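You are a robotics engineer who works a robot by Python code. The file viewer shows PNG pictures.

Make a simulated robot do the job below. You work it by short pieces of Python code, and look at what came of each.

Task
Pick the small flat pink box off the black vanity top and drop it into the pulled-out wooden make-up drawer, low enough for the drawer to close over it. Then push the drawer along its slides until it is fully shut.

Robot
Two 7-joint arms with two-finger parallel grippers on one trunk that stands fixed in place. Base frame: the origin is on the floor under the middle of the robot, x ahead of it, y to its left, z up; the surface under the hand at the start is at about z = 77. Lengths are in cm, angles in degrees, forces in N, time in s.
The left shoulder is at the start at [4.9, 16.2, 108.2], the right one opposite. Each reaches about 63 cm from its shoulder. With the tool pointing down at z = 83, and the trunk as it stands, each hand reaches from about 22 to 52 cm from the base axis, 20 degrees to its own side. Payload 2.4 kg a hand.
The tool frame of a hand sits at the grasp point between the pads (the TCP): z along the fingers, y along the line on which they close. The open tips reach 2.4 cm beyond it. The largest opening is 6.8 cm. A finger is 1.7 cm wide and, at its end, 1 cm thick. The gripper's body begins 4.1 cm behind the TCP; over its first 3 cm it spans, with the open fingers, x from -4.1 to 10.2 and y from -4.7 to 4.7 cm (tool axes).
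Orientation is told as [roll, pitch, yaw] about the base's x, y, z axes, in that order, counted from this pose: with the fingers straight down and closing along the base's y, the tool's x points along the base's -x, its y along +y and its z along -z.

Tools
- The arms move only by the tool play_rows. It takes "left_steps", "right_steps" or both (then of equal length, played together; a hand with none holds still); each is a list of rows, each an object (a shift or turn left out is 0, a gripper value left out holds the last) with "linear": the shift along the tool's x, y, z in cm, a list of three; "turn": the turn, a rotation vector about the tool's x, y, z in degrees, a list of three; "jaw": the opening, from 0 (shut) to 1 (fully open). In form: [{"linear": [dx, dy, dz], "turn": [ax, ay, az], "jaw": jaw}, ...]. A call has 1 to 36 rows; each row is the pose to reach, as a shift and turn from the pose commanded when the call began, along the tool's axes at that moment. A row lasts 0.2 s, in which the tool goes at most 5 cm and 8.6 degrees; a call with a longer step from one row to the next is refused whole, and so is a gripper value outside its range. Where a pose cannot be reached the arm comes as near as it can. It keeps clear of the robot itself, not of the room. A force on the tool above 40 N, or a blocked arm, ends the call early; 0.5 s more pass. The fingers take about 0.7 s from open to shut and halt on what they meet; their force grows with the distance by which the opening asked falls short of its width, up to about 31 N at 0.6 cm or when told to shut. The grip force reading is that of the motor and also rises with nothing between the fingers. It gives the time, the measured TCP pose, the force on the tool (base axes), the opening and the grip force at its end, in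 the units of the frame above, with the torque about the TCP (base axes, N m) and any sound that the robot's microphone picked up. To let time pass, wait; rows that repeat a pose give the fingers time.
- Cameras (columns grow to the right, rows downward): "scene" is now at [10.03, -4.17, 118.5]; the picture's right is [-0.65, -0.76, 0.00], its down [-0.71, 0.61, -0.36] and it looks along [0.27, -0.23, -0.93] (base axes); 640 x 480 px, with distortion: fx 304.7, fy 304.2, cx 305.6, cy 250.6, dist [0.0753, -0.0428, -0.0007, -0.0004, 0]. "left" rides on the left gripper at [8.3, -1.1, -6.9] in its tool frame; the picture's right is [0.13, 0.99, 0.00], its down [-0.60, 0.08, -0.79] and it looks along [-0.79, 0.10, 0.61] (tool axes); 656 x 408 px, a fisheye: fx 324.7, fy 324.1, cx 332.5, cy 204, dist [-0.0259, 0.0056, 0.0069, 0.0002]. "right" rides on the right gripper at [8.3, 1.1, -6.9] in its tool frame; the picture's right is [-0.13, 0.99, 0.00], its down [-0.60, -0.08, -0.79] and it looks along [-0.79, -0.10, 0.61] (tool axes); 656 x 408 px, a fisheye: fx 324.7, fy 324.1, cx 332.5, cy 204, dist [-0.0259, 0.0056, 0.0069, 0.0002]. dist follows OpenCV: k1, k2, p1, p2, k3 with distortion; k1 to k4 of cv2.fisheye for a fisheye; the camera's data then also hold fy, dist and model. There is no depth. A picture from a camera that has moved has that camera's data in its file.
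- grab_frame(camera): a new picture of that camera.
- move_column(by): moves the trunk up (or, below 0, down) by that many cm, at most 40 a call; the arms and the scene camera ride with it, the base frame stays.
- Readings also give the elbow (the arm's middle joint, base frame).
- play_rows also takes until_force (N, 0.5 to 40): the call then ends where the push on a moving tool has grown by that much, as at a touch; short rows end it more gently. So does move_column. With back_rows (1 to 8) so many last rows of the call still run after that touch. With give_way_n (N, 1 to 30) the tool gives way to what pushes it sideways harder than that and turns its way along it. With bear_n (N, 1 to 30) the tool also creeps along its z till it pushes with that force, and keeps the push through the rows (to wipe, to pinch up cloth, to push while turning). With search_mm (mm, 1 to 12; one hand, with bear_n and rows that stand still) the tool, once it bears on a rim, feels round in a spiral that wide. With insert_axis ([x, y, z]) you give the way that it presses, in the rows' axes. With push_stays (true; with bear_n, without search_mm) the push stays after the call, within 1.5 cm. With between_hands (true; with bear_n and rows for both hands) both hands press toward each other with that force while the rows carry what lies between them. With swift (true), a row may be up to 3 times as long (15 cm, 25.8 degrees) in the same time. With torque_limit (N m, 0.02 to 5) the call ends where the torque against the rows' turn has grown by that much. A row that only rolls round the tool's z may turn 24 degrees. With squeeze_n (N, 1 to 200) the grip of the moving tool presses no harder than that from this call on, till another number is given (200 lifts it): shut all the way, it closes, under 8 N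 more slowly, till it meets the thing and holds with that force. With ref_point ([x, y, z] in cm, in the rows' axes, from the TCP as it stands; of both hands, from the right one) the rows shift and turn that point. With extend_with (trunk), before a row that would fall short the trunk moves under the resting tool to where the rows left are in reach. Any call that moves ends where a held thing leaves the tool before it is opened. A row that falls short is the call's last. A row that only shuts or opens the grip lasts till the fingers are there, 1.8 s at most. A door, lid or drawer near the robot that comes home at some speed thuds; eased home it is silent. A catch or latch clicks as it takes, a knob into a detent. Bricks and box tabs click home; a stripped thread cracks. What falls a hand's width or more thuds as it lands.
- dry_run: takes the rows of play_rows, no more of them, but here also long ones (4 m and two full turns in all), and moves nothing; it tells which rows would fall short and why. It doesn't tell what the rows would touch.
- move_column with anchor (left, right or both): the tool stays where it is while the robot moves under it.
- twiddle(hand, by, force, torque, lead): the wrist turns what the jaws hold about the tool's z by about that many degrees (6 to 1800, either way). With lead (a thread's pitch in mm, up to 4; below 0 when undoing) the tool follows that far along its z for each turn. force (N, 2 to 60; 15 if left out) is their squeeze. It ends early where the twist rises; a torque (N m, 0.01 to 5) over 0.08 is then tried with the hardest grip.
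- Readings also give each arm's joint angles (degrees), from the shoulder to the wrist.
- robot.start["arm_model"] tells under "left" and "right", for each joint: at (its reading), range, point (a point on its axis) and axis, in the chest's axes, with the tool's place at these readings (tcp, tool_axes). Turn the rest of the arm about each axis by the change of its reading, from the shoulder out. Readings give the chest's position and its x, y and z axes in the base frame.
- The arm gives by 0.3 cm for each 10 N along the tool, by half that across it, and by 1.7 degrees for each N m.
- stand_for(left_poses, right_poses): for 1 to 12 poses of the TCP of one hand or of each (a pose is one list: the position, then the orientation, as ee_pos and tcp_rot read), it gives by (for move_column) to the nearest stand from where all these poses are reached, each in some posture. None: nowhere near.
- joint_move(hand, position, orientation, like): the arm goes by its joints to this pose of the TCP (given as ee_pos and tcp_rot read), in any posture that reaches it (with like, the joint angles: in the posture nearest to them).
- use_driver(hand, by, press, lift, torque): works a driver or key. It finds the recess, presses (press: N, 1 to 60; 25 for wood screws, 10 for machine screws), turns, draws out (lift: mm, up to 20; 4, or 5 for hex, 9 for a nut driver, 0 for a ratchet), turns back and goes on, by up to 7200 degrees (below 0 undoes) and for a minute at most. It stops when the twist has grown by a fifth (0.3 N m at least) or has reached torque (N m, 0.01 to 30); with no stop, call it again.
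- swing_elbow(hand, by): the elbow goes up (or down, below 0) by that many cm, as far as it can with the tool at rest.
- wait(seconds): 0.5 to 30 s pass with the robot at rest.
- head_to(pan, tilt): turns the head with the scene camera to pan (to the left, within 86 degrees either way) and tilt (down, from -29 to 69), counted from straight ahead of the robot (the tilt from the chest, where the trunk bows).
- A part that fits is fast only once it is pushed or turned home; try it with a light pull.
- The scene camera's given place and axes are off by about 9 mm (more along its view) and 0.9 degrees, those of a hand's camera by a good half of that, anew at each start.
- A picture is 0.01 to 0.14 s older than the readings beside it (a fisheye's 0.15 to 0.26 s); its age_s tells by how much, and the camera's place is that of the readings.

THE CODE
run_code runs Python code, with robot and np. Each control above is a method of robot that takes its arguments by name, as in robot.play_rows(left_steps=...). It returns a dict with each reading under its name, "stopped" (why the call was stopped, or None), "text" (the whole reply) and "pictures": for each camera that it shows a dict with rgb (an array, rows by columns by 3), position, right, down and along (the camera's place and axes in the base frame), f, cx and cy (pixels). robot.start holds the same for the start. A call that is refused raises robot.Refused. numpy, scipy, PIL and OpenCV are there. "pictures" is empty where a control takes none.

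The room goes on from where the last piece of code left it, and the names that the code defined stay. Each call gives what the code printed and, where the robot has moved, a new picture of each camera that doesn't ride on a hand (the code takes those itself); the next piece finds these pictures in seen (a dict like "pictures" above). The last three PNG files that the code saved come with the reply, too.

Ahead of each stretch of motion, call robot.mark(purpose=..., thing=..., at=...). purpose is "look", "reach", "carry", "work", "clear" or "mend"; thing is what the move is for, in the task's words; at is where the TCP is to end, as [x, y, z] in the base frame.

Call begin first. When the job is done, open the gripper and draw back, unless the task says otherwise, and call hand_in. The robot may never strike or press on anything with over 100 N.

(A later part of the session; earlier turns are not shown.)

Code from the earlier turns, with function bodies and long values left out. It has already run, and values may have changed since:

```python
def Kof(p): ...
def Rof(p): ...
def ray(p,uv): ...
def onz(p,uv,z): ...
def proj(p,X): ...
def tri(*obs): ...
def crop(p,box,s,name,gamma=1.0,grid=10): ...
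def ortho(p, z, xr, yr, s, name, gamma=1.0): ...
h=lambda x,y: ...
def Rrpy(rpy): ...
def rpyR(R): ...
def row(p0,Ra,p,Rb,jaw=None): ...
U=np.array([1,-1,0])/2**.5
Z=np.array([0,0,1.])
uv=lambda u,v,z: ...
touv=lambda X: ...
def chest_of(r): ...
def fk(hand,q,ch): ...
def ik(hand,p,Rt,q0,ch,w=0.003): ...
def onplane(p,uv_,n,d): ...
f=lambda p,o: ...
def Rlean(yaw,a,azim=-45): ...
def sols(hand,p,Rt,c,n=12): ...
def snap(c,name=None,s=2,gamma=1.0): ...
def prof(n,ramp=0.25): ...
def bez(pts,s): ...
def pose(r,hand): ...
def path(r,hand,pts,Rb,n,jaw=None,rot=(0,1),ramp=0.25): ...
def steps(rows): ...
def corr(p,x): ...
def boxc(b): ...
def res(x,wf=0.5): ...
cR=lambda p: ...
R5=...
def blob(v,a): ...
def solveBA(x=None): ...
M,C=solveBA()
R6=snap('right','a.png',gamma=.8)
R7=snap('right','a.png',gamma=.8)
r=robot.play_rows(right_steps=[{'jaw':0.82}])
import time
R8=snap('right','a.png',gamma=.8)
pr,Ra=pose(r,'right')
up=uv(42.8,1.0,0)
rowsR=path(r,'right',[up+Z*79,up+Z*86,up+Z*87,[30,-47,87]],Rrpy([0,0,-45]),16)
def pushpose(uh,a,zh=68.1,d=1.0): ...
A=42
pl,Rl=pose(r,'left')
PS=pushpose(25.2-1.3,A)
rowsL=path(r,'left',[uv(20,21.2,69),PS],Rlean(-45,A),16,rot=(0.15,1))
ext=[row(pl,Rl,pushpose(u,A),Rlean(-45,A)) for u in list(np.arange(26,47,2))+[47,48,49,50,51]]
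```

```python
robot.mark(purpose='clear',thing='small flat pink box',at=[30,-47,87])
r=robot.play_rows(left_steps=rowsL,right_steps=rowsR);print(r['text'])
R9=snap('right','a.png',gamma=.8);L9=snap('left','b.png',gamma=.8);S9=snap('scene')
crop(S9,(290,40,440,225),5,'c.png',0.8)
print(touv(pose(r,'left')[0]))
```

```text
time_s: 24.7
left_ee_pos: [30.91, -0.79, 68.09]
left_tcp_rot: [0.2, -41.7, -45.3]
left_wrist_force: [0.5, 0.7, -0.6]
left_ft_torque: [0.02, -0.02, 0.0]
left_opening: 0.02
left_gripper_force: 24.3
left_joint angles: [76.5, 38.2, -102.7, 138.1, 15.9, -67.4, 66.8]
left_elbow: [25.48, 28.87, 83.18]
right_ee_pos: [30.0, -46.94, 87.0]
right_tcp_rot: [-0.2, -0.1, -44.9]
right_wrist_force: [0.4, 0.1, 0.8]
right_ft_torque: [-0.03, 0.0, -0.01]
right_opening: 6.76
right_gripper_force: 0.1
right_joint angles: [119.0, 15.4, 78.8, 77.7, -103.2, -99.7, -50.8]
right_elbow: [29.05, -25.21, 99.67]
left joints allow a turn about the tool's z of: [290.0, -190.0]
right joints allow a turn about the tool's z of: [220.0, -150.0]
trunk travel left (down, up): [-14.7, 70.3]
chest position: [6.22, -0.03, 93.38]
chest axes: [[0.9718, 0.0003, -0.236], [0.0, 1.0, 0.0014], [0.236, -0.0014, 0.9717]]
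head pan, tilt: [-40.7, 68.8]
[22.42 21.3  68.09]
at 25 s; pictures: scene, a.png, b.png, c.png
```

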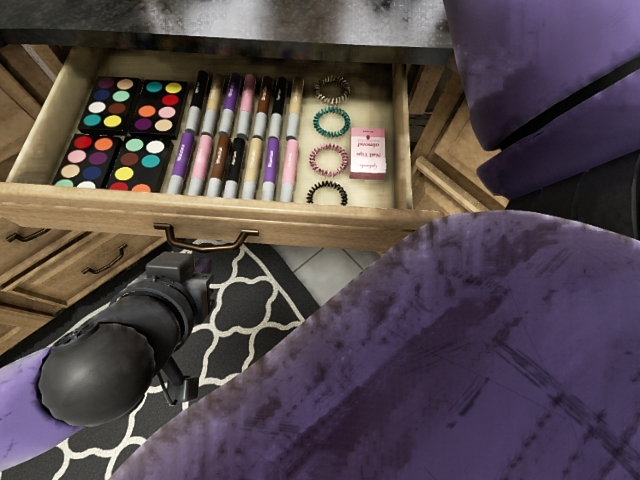

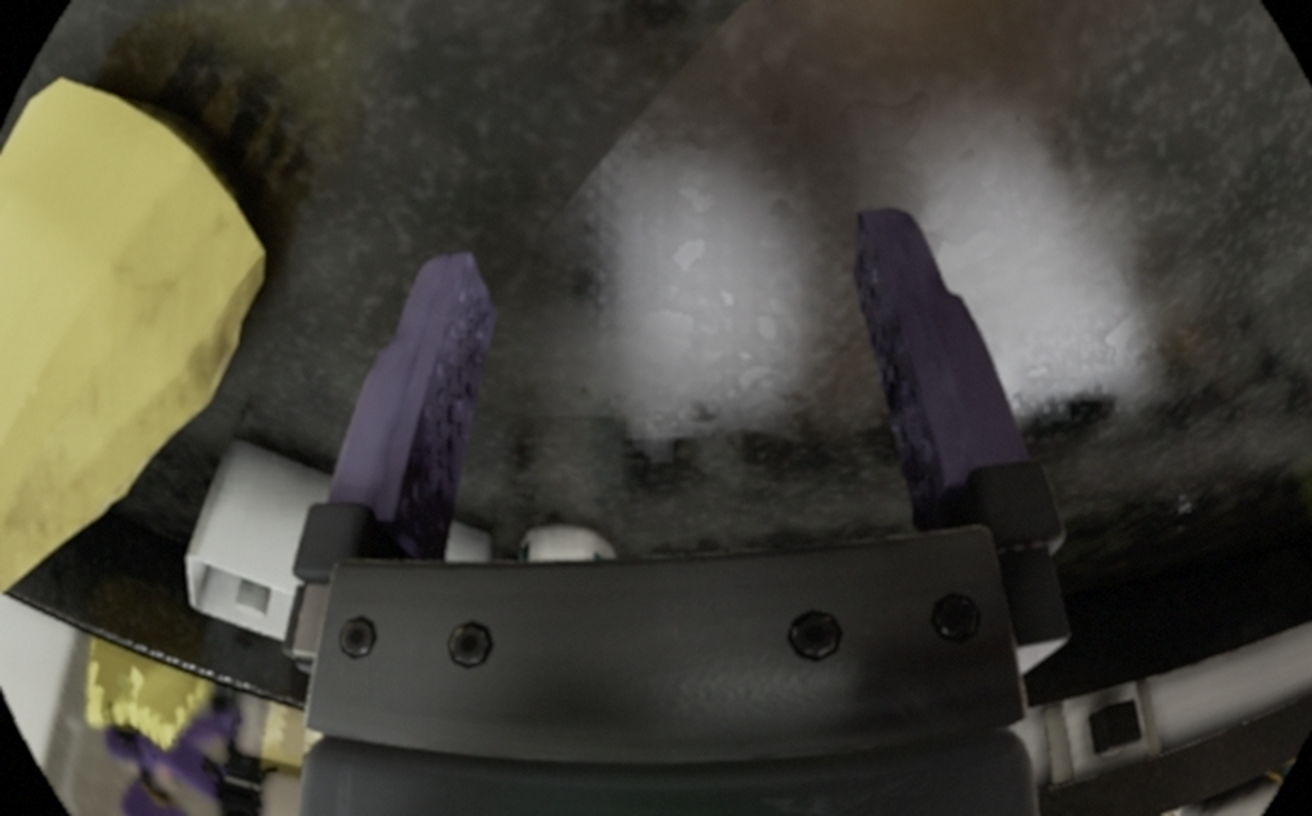

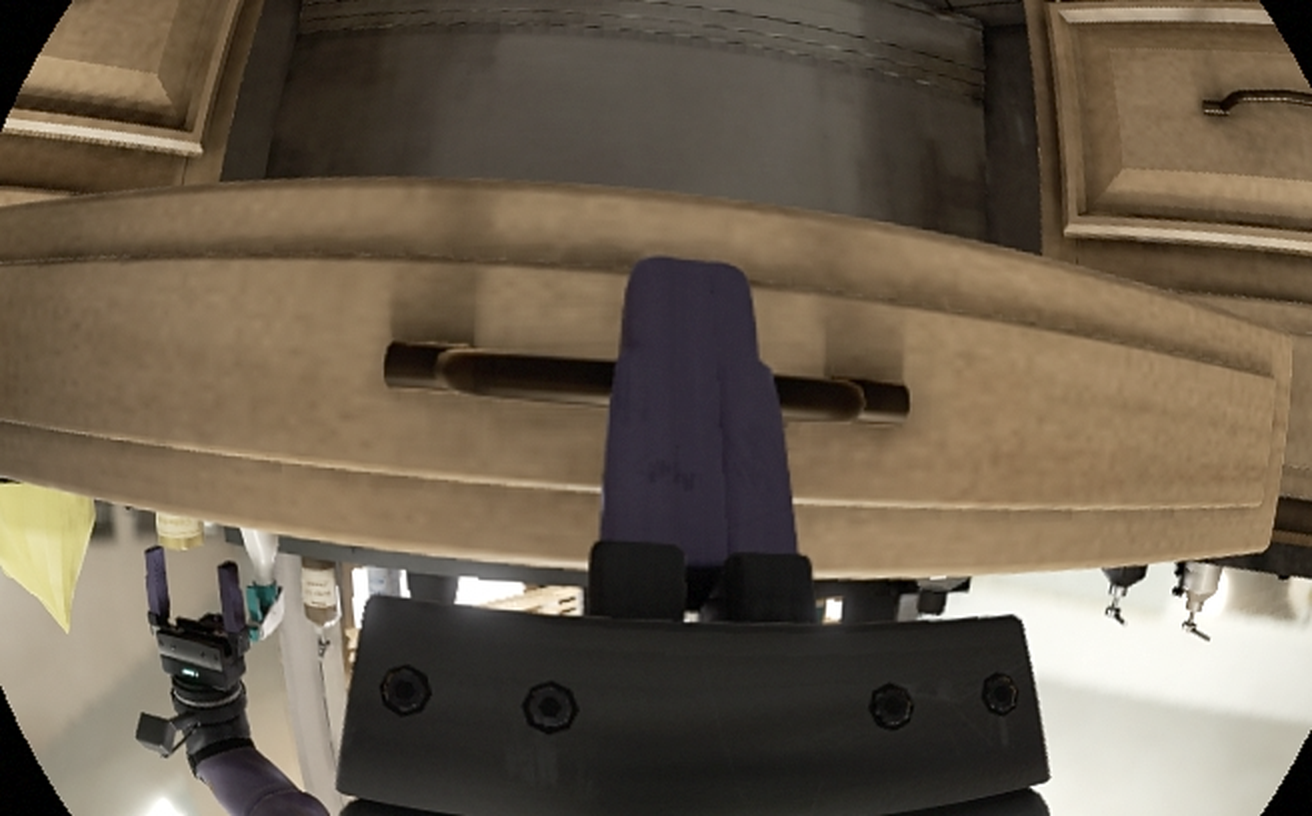

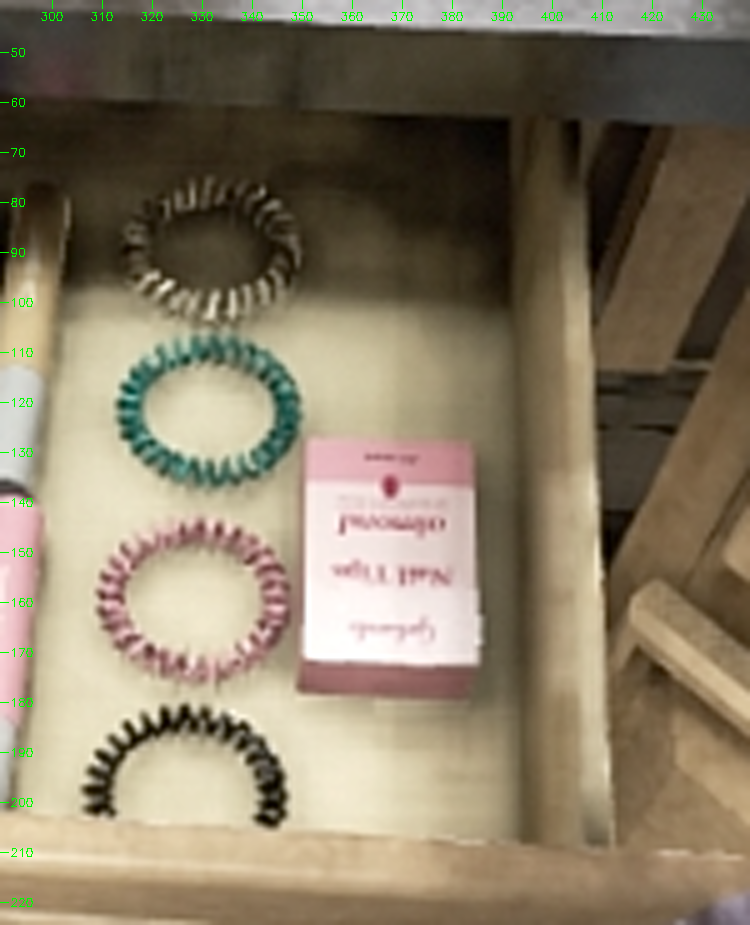

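```python
c9=corr(L9,M['l']);print(touv(onplane(c9,h(612,381),U,25.2)),touv(onplane(c9,h(386,364),U,27.8)),touv(onplane(c9,h(908,403),U,27.8)))
pl,Rl=PS,Rlean(-45,A);rows=[]
for k in prof(24,ramp=.3):
    a=42+8*k;rows.append(row(pl,Rl,pushpose(23.9+(46.5-23.9)*k,a),Rlean(-45,a)))
d=robot.dry_run(left_steps=rows+[row(pl,Rl,pushpose(u,50),Rlean(-45,50)) for u in (48,49,50,51,51.5)]);print(d['text'],steps(rows))
if 'every row' in d['text']:
    robot.mark(purpose='work',thing='wooden make-up drawer',at=pushpose(49.8,50).tolist())
    r=robot.play_rows(left_steps=rows);print(r['text'])
    L10=snap('left','b.png',gamma=.8);S10=snap('scene','a.png',gamma=.7);print(touv(pose(r,'left')[0]),touv(pushpose(46.5,50)))
```

```text
[25.2  20.36 67.63] [27.8  14.95 67.68] [27.8  27.82 67.62]
every row is in reach (np.float64(1.2067215917518024), np.float64(0.4270000000000005))
time_s: 29.8
left_ee_pos: [47.14, -16.78, 67.75]
left_tcp_rot: [0.6, -49.7, -45.4]
left_wrist_force: [-1.9, 1.4, -4.2]
left_ft_torque: [0.05, 0.02, -0.01]
left_opening: 0.02
left_gripper_force: 24.7
left_joint angles: [81.4, -2.7, -95.2, 69.5, 32.7, -39.4, 51.0]
left_elbow: [29.33, 12.59, 83.68]
right_ee_pos: [30.0, -46.97, 86.99]
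right_tcp_rot: [-0.1, 0.0, -44.9]
right_wrist_force: [-0.1, -1.1, -0.1]
right_ft_torque: [0.03, -0.01, 0.01]
right_opening: 6.76
right_gripper_force: 0.0
right_joint angles: [119.1, 15.1, 78.6, 78.2, -103.3, -99.7, -51.1]
right_elbow: [29.47, -25.08, 99.31]
left joints allow a turn about the tool's z of: [290.0, -170.0]
trunk travel left (down, up): [-14.7, 70.3]
chest position: [6.31, -0.16, 93.32]
chest axes: [[0.9715, 0.0006, -0.2369], [0.0001, 1.0, 0.0026], [0.2369, -0.0025, 0.9715]]
head pan, tilt: [-40.7, 68.8]
[45.2  21.47 67.75] [44.93 21.2  67.79]
at 30 s; pictures: scene, b.png, a.png
```

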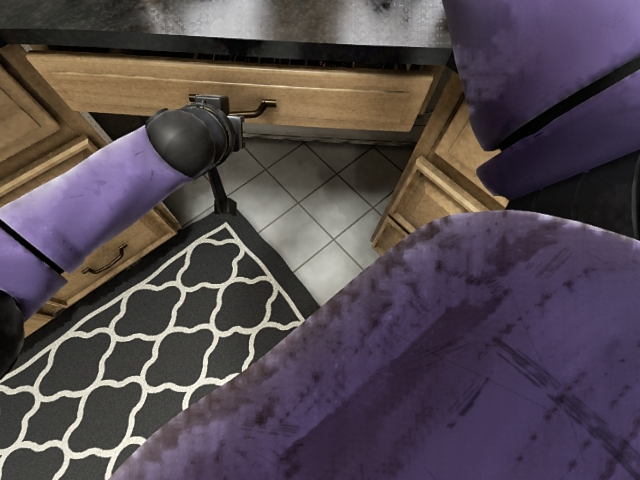

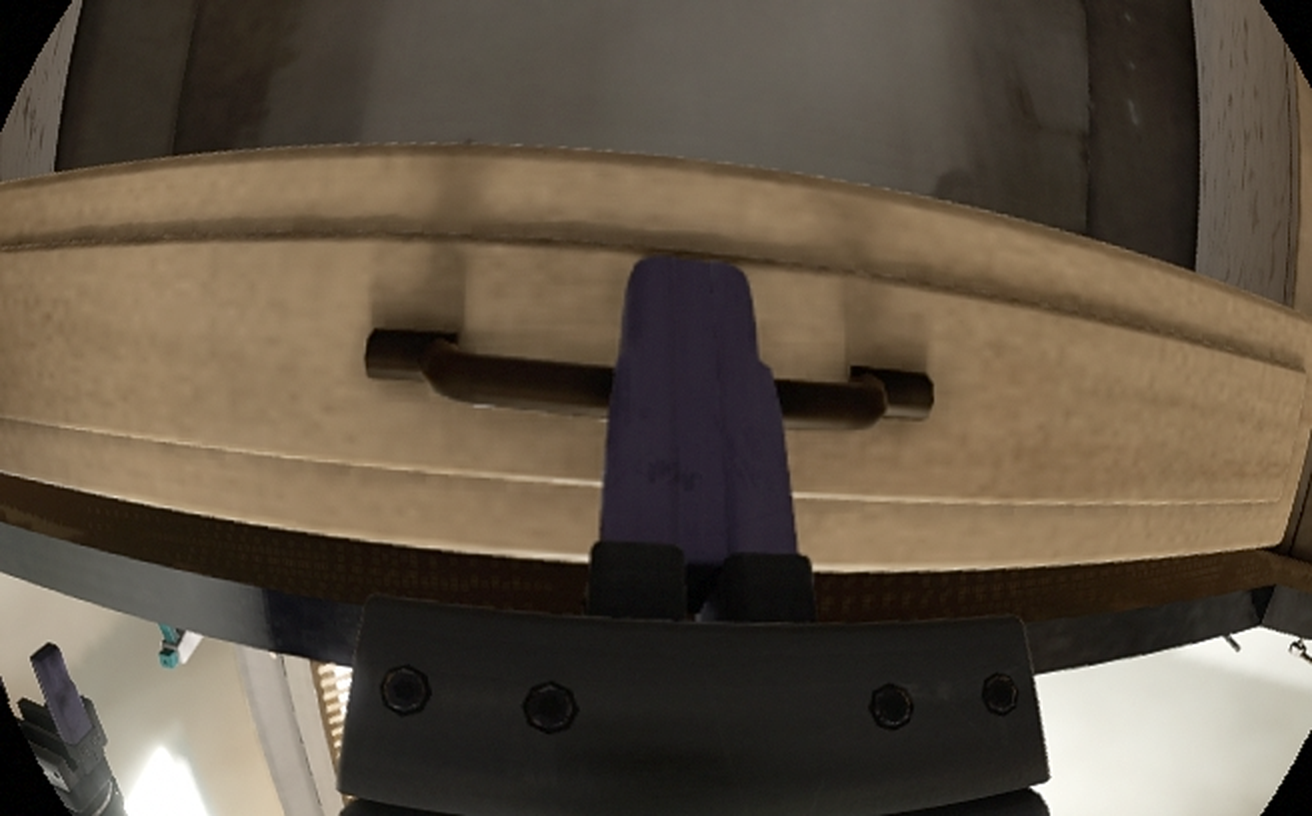

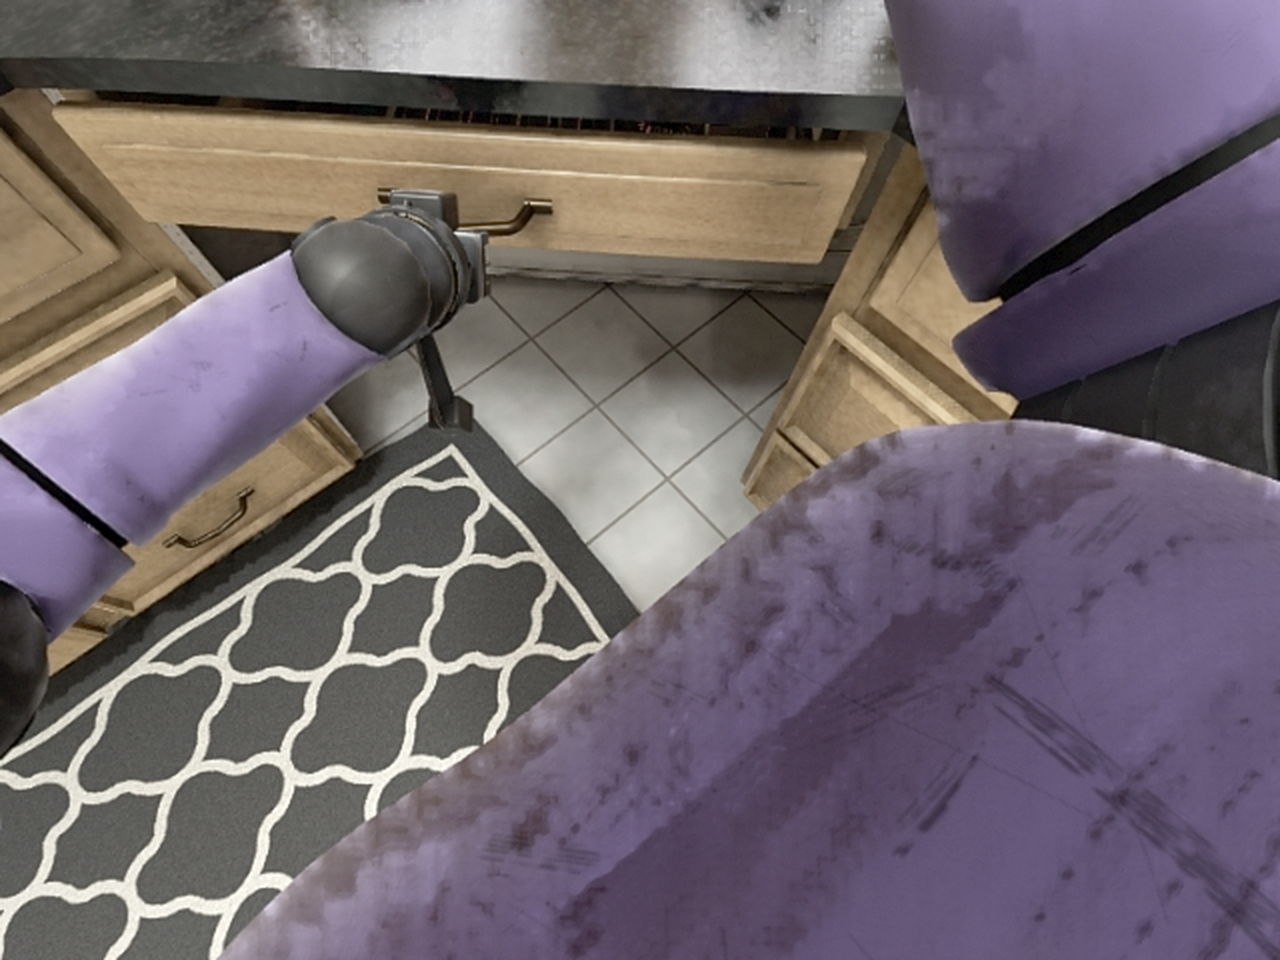

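```python
cs=corr(S10,M['s']);print('handle end',touv(onz(cs,h(552,206),68)))
pl,Rl=pose(r,'left')
rows=[row(pl,Rl,pl+U*k,Rl) for k in np.arange(0.25,4.8,0.25)]
r=robot.play_rows(left_steps=rows,until_force=9);print(r['text'])
L11=snap('left','b.png',gamma=.8);S11=snap('scene','a.png',gamma=.7);print(touv(pose(r,'left')[0]))
```

```text
handle end [49.05 14.66 68.  ]
time_s: 32.8
left_ee_pos: [48.93, -18.71, 67.73]
left_tcp_rot: [0.7, -49.7, -45.4]
left_wrist_force: [-1.5, 3.1, -3.9]
left_ft_torque: [0.06, 0.05, 0.0]
left_opening: 0.02
left_gripper_force: 24.0
left_joint angles: [82.1, -10.4, -95.5, 54.6, 40.5, -33.8, 43.1]
left_elbow: [29.2, 9.21, 84.11]
right_ee_pos: [29.97, -46.94, 87.02]
right_tcp_rot: [-0.1, -0.1, -44.9]
right_wrist_force: [0.1, 0.3, -0.1]
right_ft_torque: [0.04, -0.01, -0.03]
right_opening: 6.76
right_gripper_force: 0.0
right_joint angles: [119.1, 15.1, 78.6, 78.3, -103.3, -99.7, -51.1]
right_elbow: [29.47, -25.08, 99.31]
left joints allow a turn about the tool's z of: [130.0, -170.0]
trunk travel left (down, up): [-14.6, 70.3]
chest position: [6.29, -0.15, 93.32]
chest axes: [[0.9716, 0.0005, -0.2367], [0.0001, 1.0, 0.0024], [0.2367, -0.0024, 0.9716]]
head pan, tilt: [-40.7, 68.8]
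heard: thud
stopped in row 12 (left hand): the force on the tool changed by as much as was asked; the commanded pose now lies on the row's line, as far along as the tool got
[47.83 21.37 67.73]
at 33 s; pictures: scene, b.png, a.png
```

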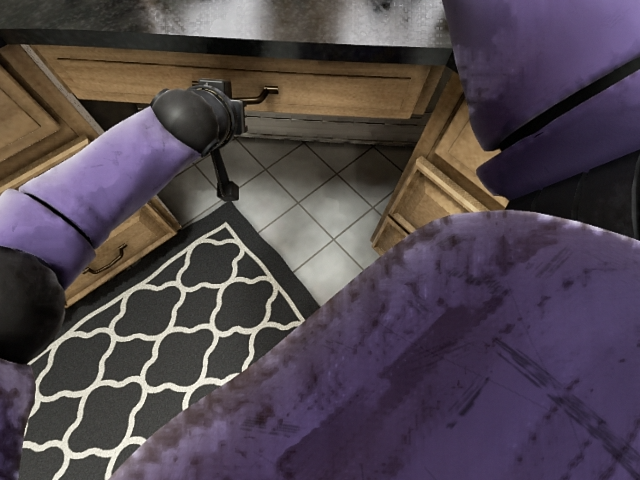

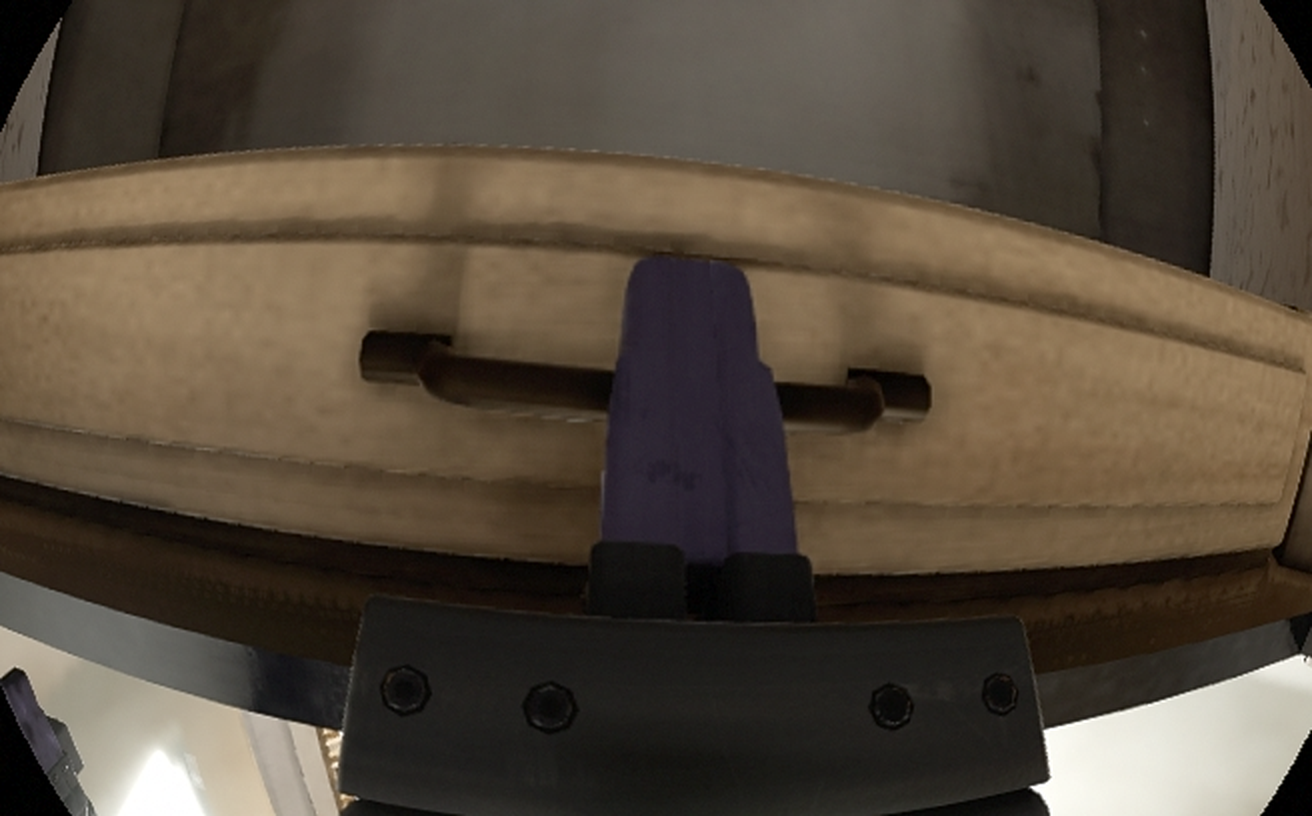

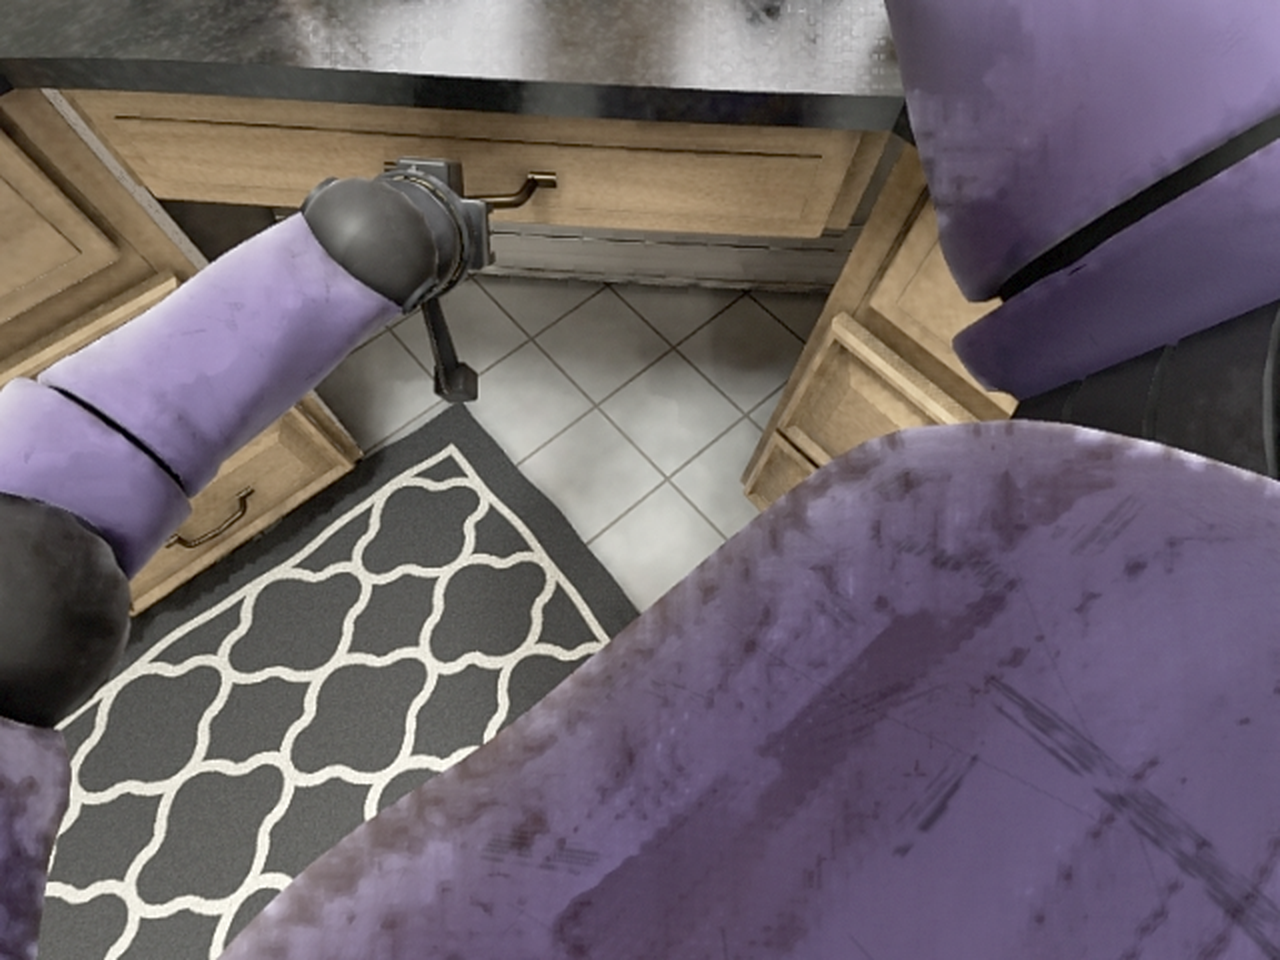

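```python
cs=corr(S11,M['s']);print('handle end',touv(onz(cs,h(556,180),68)))
crop(S11,(380,55,460,135),11,'a.png',0.6)
crop(S9,(380,55,460,135),11,'b.png',0.6)
crop(S11,(10,35,120,120),10,'c.png',0.6)
```

```text
handle end [51.57 14.62 68.  ]
at 33 s; pictures: a.png, b.png, c.png
```

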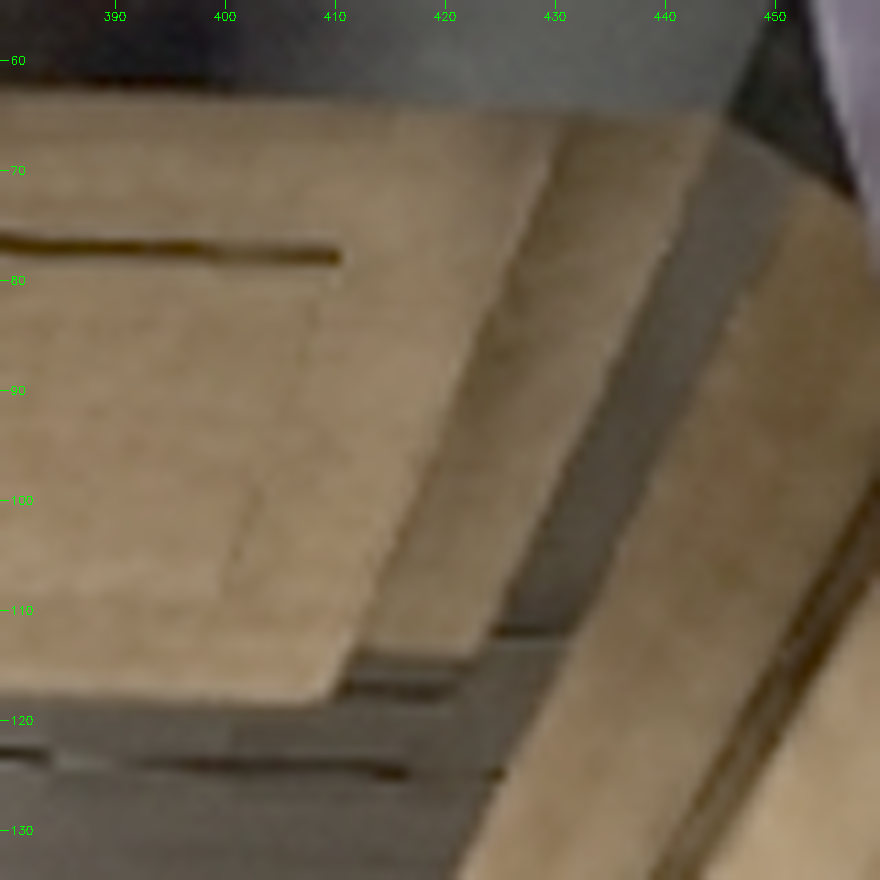

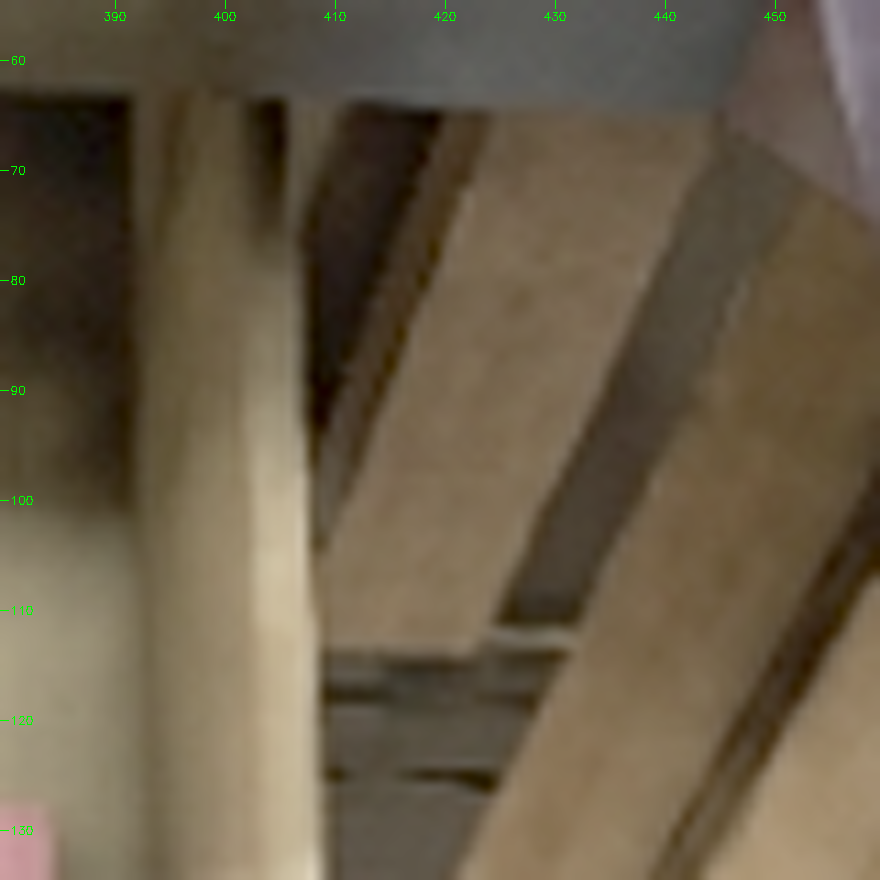

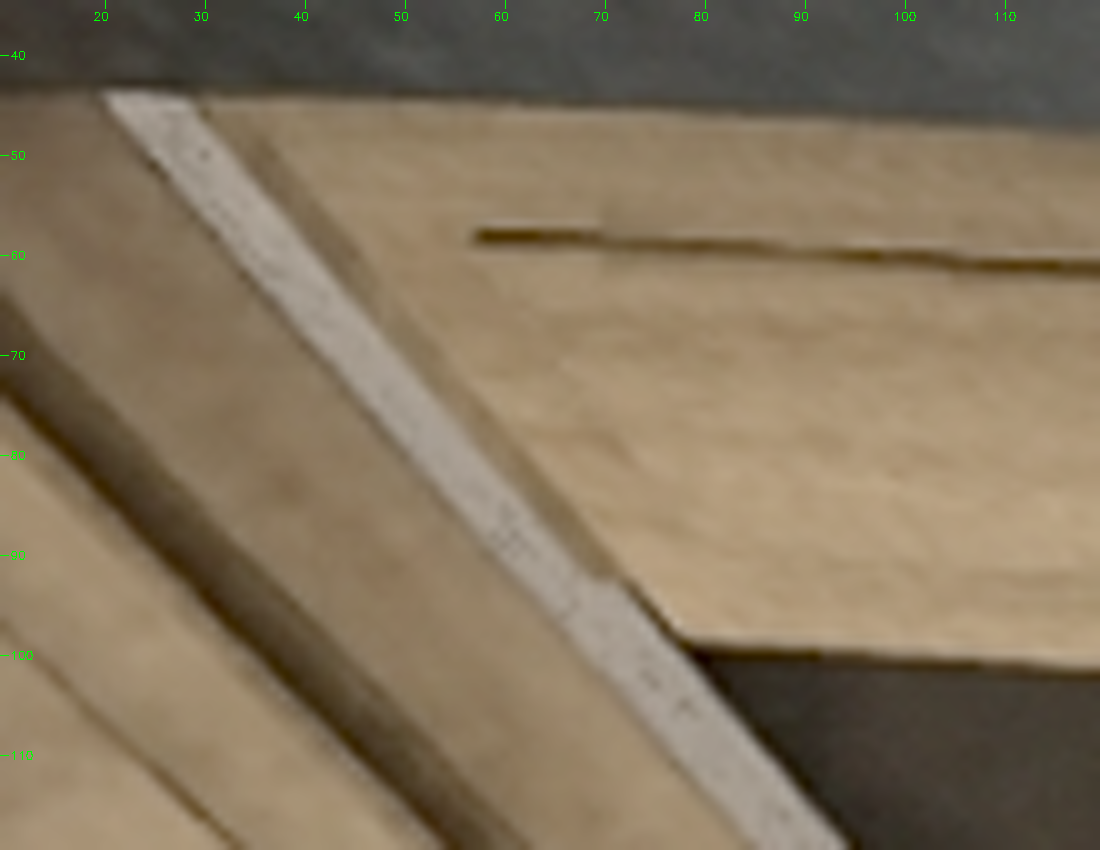

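```python
c11=corr(L11,M['l'])
print('panel bottom by L',[touv(onplane(c11,h(*a),U,52.1)) for a in [(20,181),(600,153),(1250,288)]])
for z in (62.3,62.7,63.1):print(z,'panel',touv(onz(cs,(407,118.6),z)),touv(onz(cs,(80,98.5),z)),'stile',touv(onz(cs,(415,114),z)),touv(onz(cs,(70,92.3),z)))
print('thickness',touv(onz(C['S1'],(350,206.5),72.7)),touv(onz(C['S1'],(350,215),72.7)),touv(onz(C['S'],(230,230.5),72.7)),touv(onz(C['S'],(230,237.5),72.7)))
crop(L11,(570,110,656,180),12,'a.png',0.6)
crop(L11,(570,250,656,330),12,'b.png',0.6)
```

```text
panel bottom by L [array([52.1 ,  2.19, 63.08]), array([52.1 , 19.8 , 63.08]), array([52.1 , 40.9 , 62.84])]
62.3 panel [53.04 -6.57 62.3 ] [52.94 48.97 62.3 ] stile [54.1  -7.94 62.3 ] [54.17 51.11 62.3 ]
62.7 panel [52.65 -6.44 62.7 ] [52.54 48.57 62.7 ] stile [53.69 -7.79 62.7 ] [53.76 50.69 62.7 ]
63.1 panel [52.25 -6.3  63.1 ] [52.15 48.16 63.1 ] stile [53.28 -7.64 63.1 ] [53.35 50.26 63.1 ]
thickness [29.78  3.68 72.7 ] [28.69  3.66 72.7 ] [29.96 18.79 72.7 ] [28.71 18.59 72.7 ]
at 33 s; pictures: a.png, b.png
```

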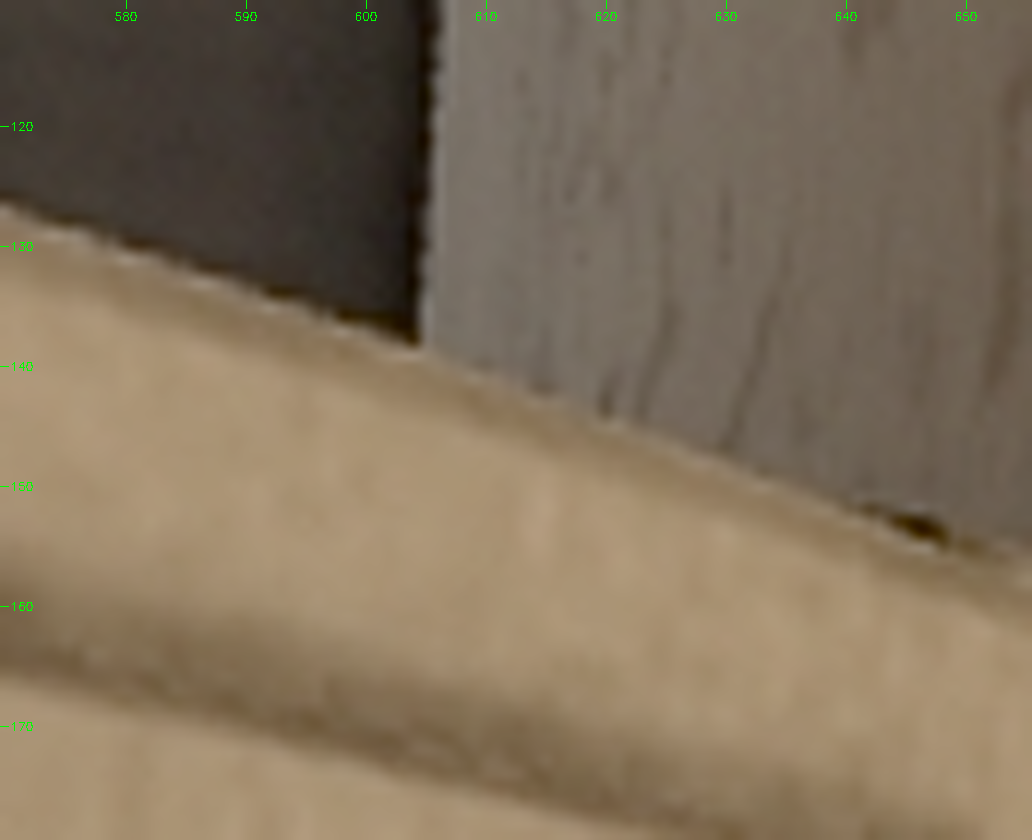

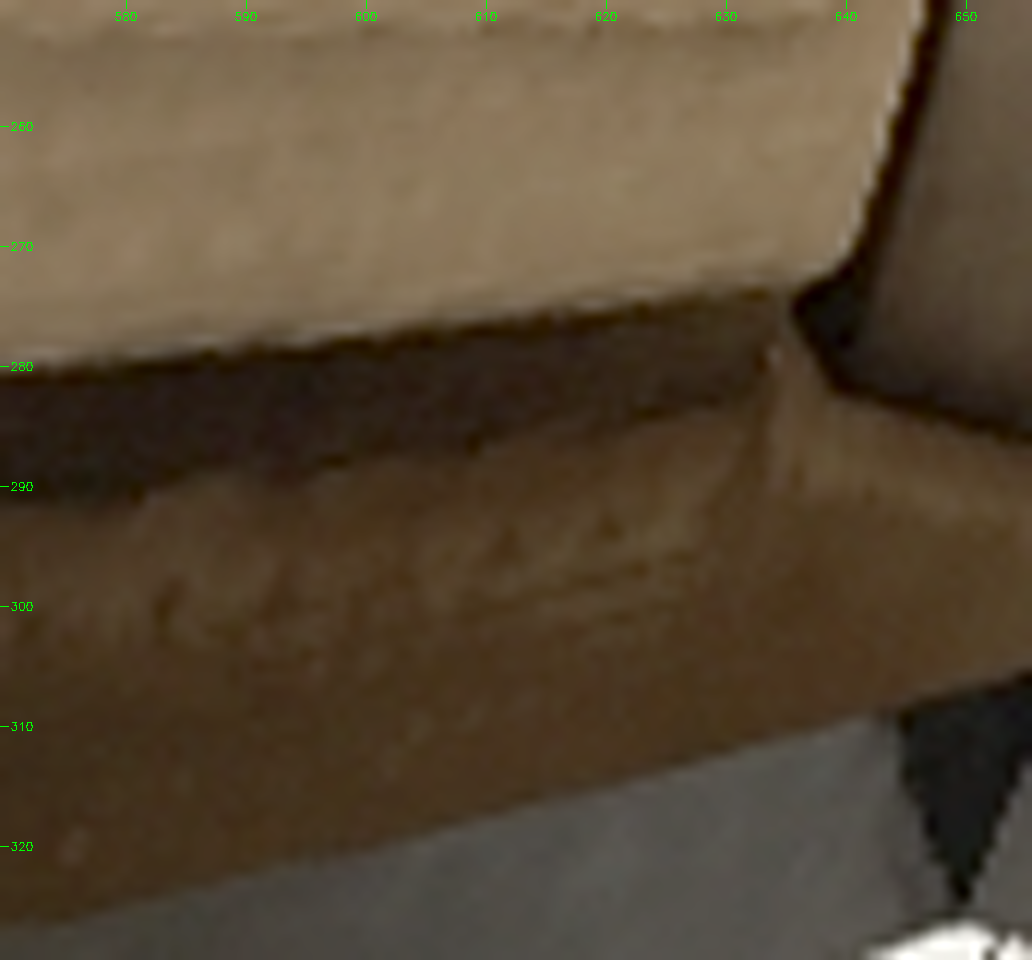

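```python
E=uv(33,22,73)
rows=path(r,'left',[uv(40,21.4,67.7),E],Rlean(-45,40),10,ramp=.4)
for i,x in enumerate(rows):
    if i>=3:x['jaw']=1.0
d=robot.dry_run(left_steps=rows);print(d['text'])
robot.mark(purpose='clear',thing='wooden make-up drawer',at=E.tolist())
r=robot.play_rows(left_steps=rows);print(r['text'])
L12=snap('left','b.png',gamma=.8);S12=snap('scene','a.png',gamma=.7);crop(S12,(380,55,460,135),11,'c.png',0.6)
```

```text
every row is in reach
time_s: 35.2
left_ee_pos: [38.66, -7.56, 72.98]
left_tcp_rot: [-0.1, -40.3, -44.7]
left_wrist_force: [-0.6, -0.6, -0.2]
left_ft_torque: [0.03, 0.01, -0.04]
left_opening: 6.8
left_gripper_force: 0.1
left_joint angles: [88.9, 21.1, -92.8, 116.0, 40.4, -64.5, 58.8]
left_elbow: [30.07, 22.17, 87.17]
right_ee_pos: [29.99, -46.94, 87.0]
right_tcp_rot: [-0.1, 0.0, -44.9]
right_wrist_force: [0.3, 0.0, -0.3]
right_ft_torque: [0.0, -0.03, 0.01]
right_opening: 6.76
right_gripper_force: 0.0
right_joint angles: [119.1, 15.3, 78.6, 77.9, -103.2, -99.7, -51.0]
right_elbow: [29.02, -25.04, 99.7]
left joints allow a turn about the tool's z of: [310.0, -180.0]
trunk travel left (down, up): [-14.6, 70.3]
chest position: [6.24, -0.15, 93.34]
chest axes: [[0.9716, 0.0005, -0.2366], [0.0, 1.0, 0.0019], [0.2366, -0.0018, 0.9716]]
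head pan, tilt: [-40.7, 68.8]
at 35 s; pictures: scene, b.png, a.png, c.png
```

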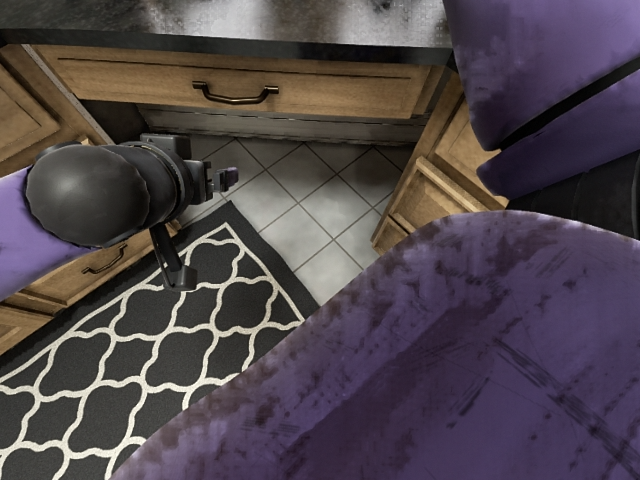

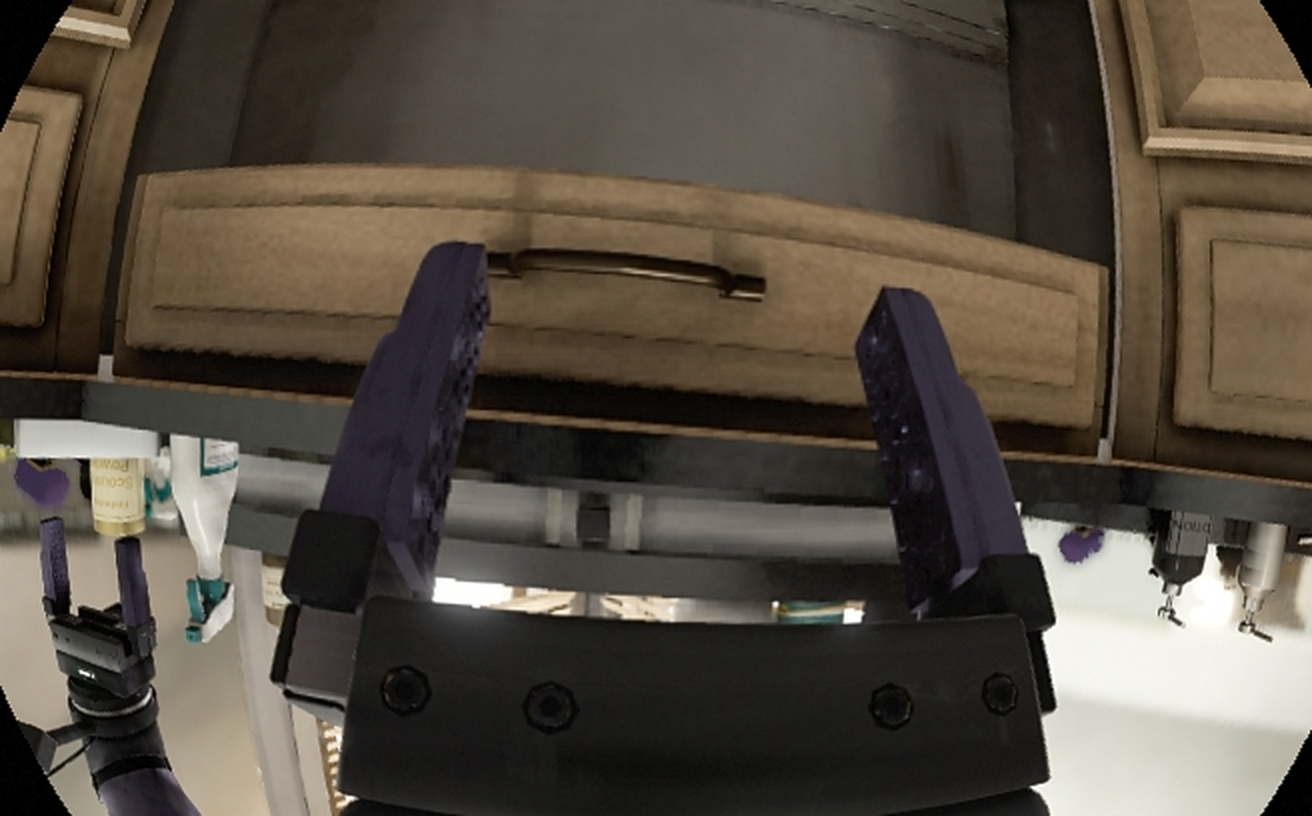

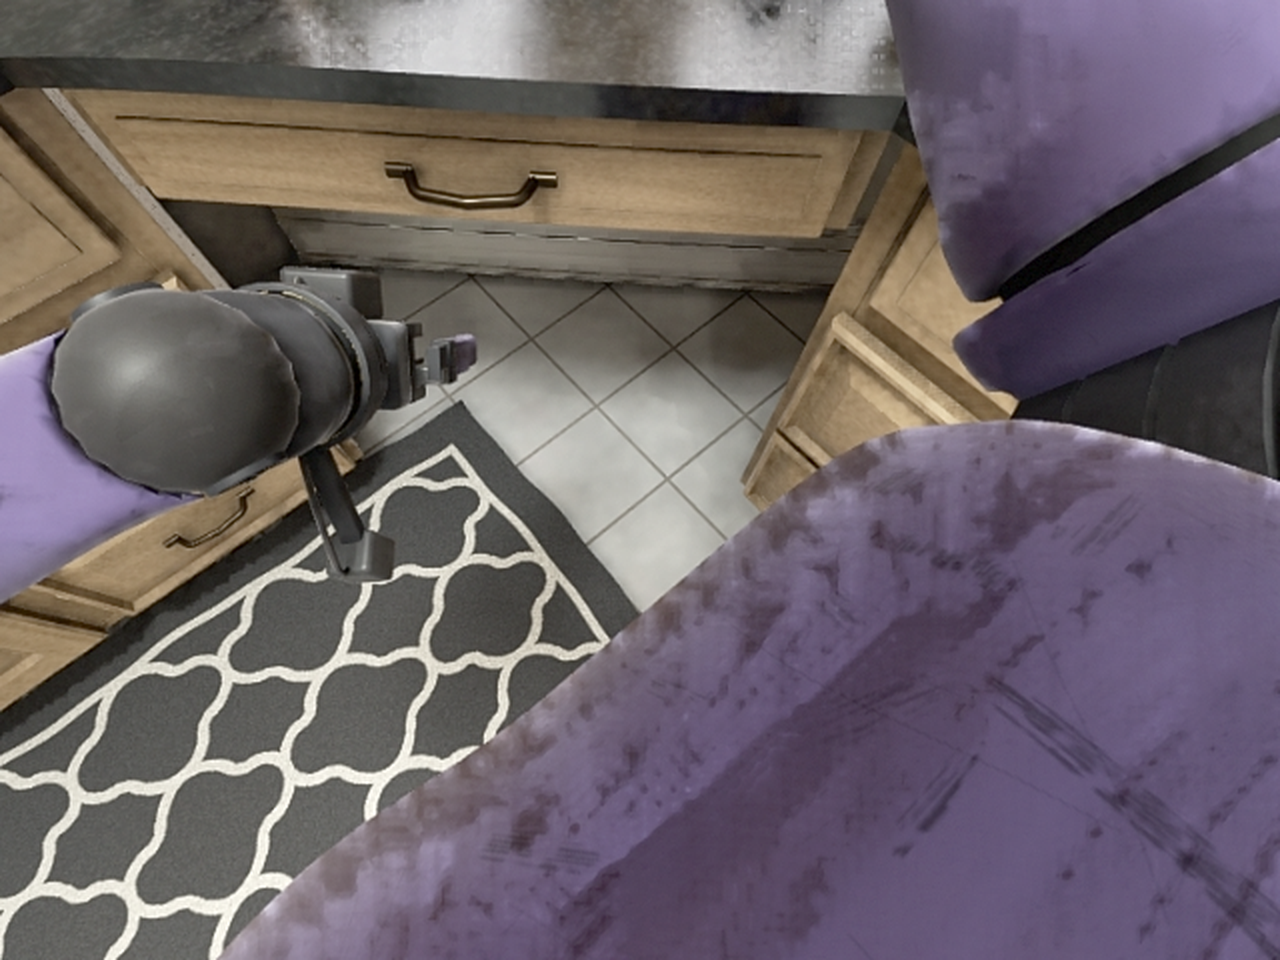

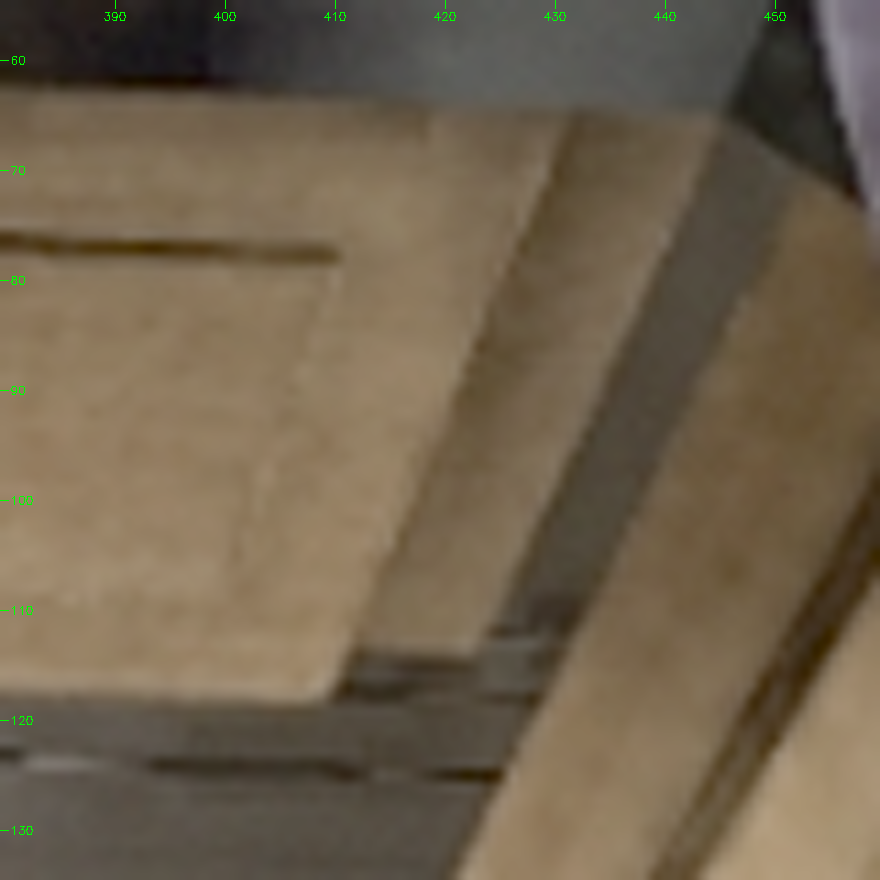

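Request:
hand_in()

```text
Handed in.
```

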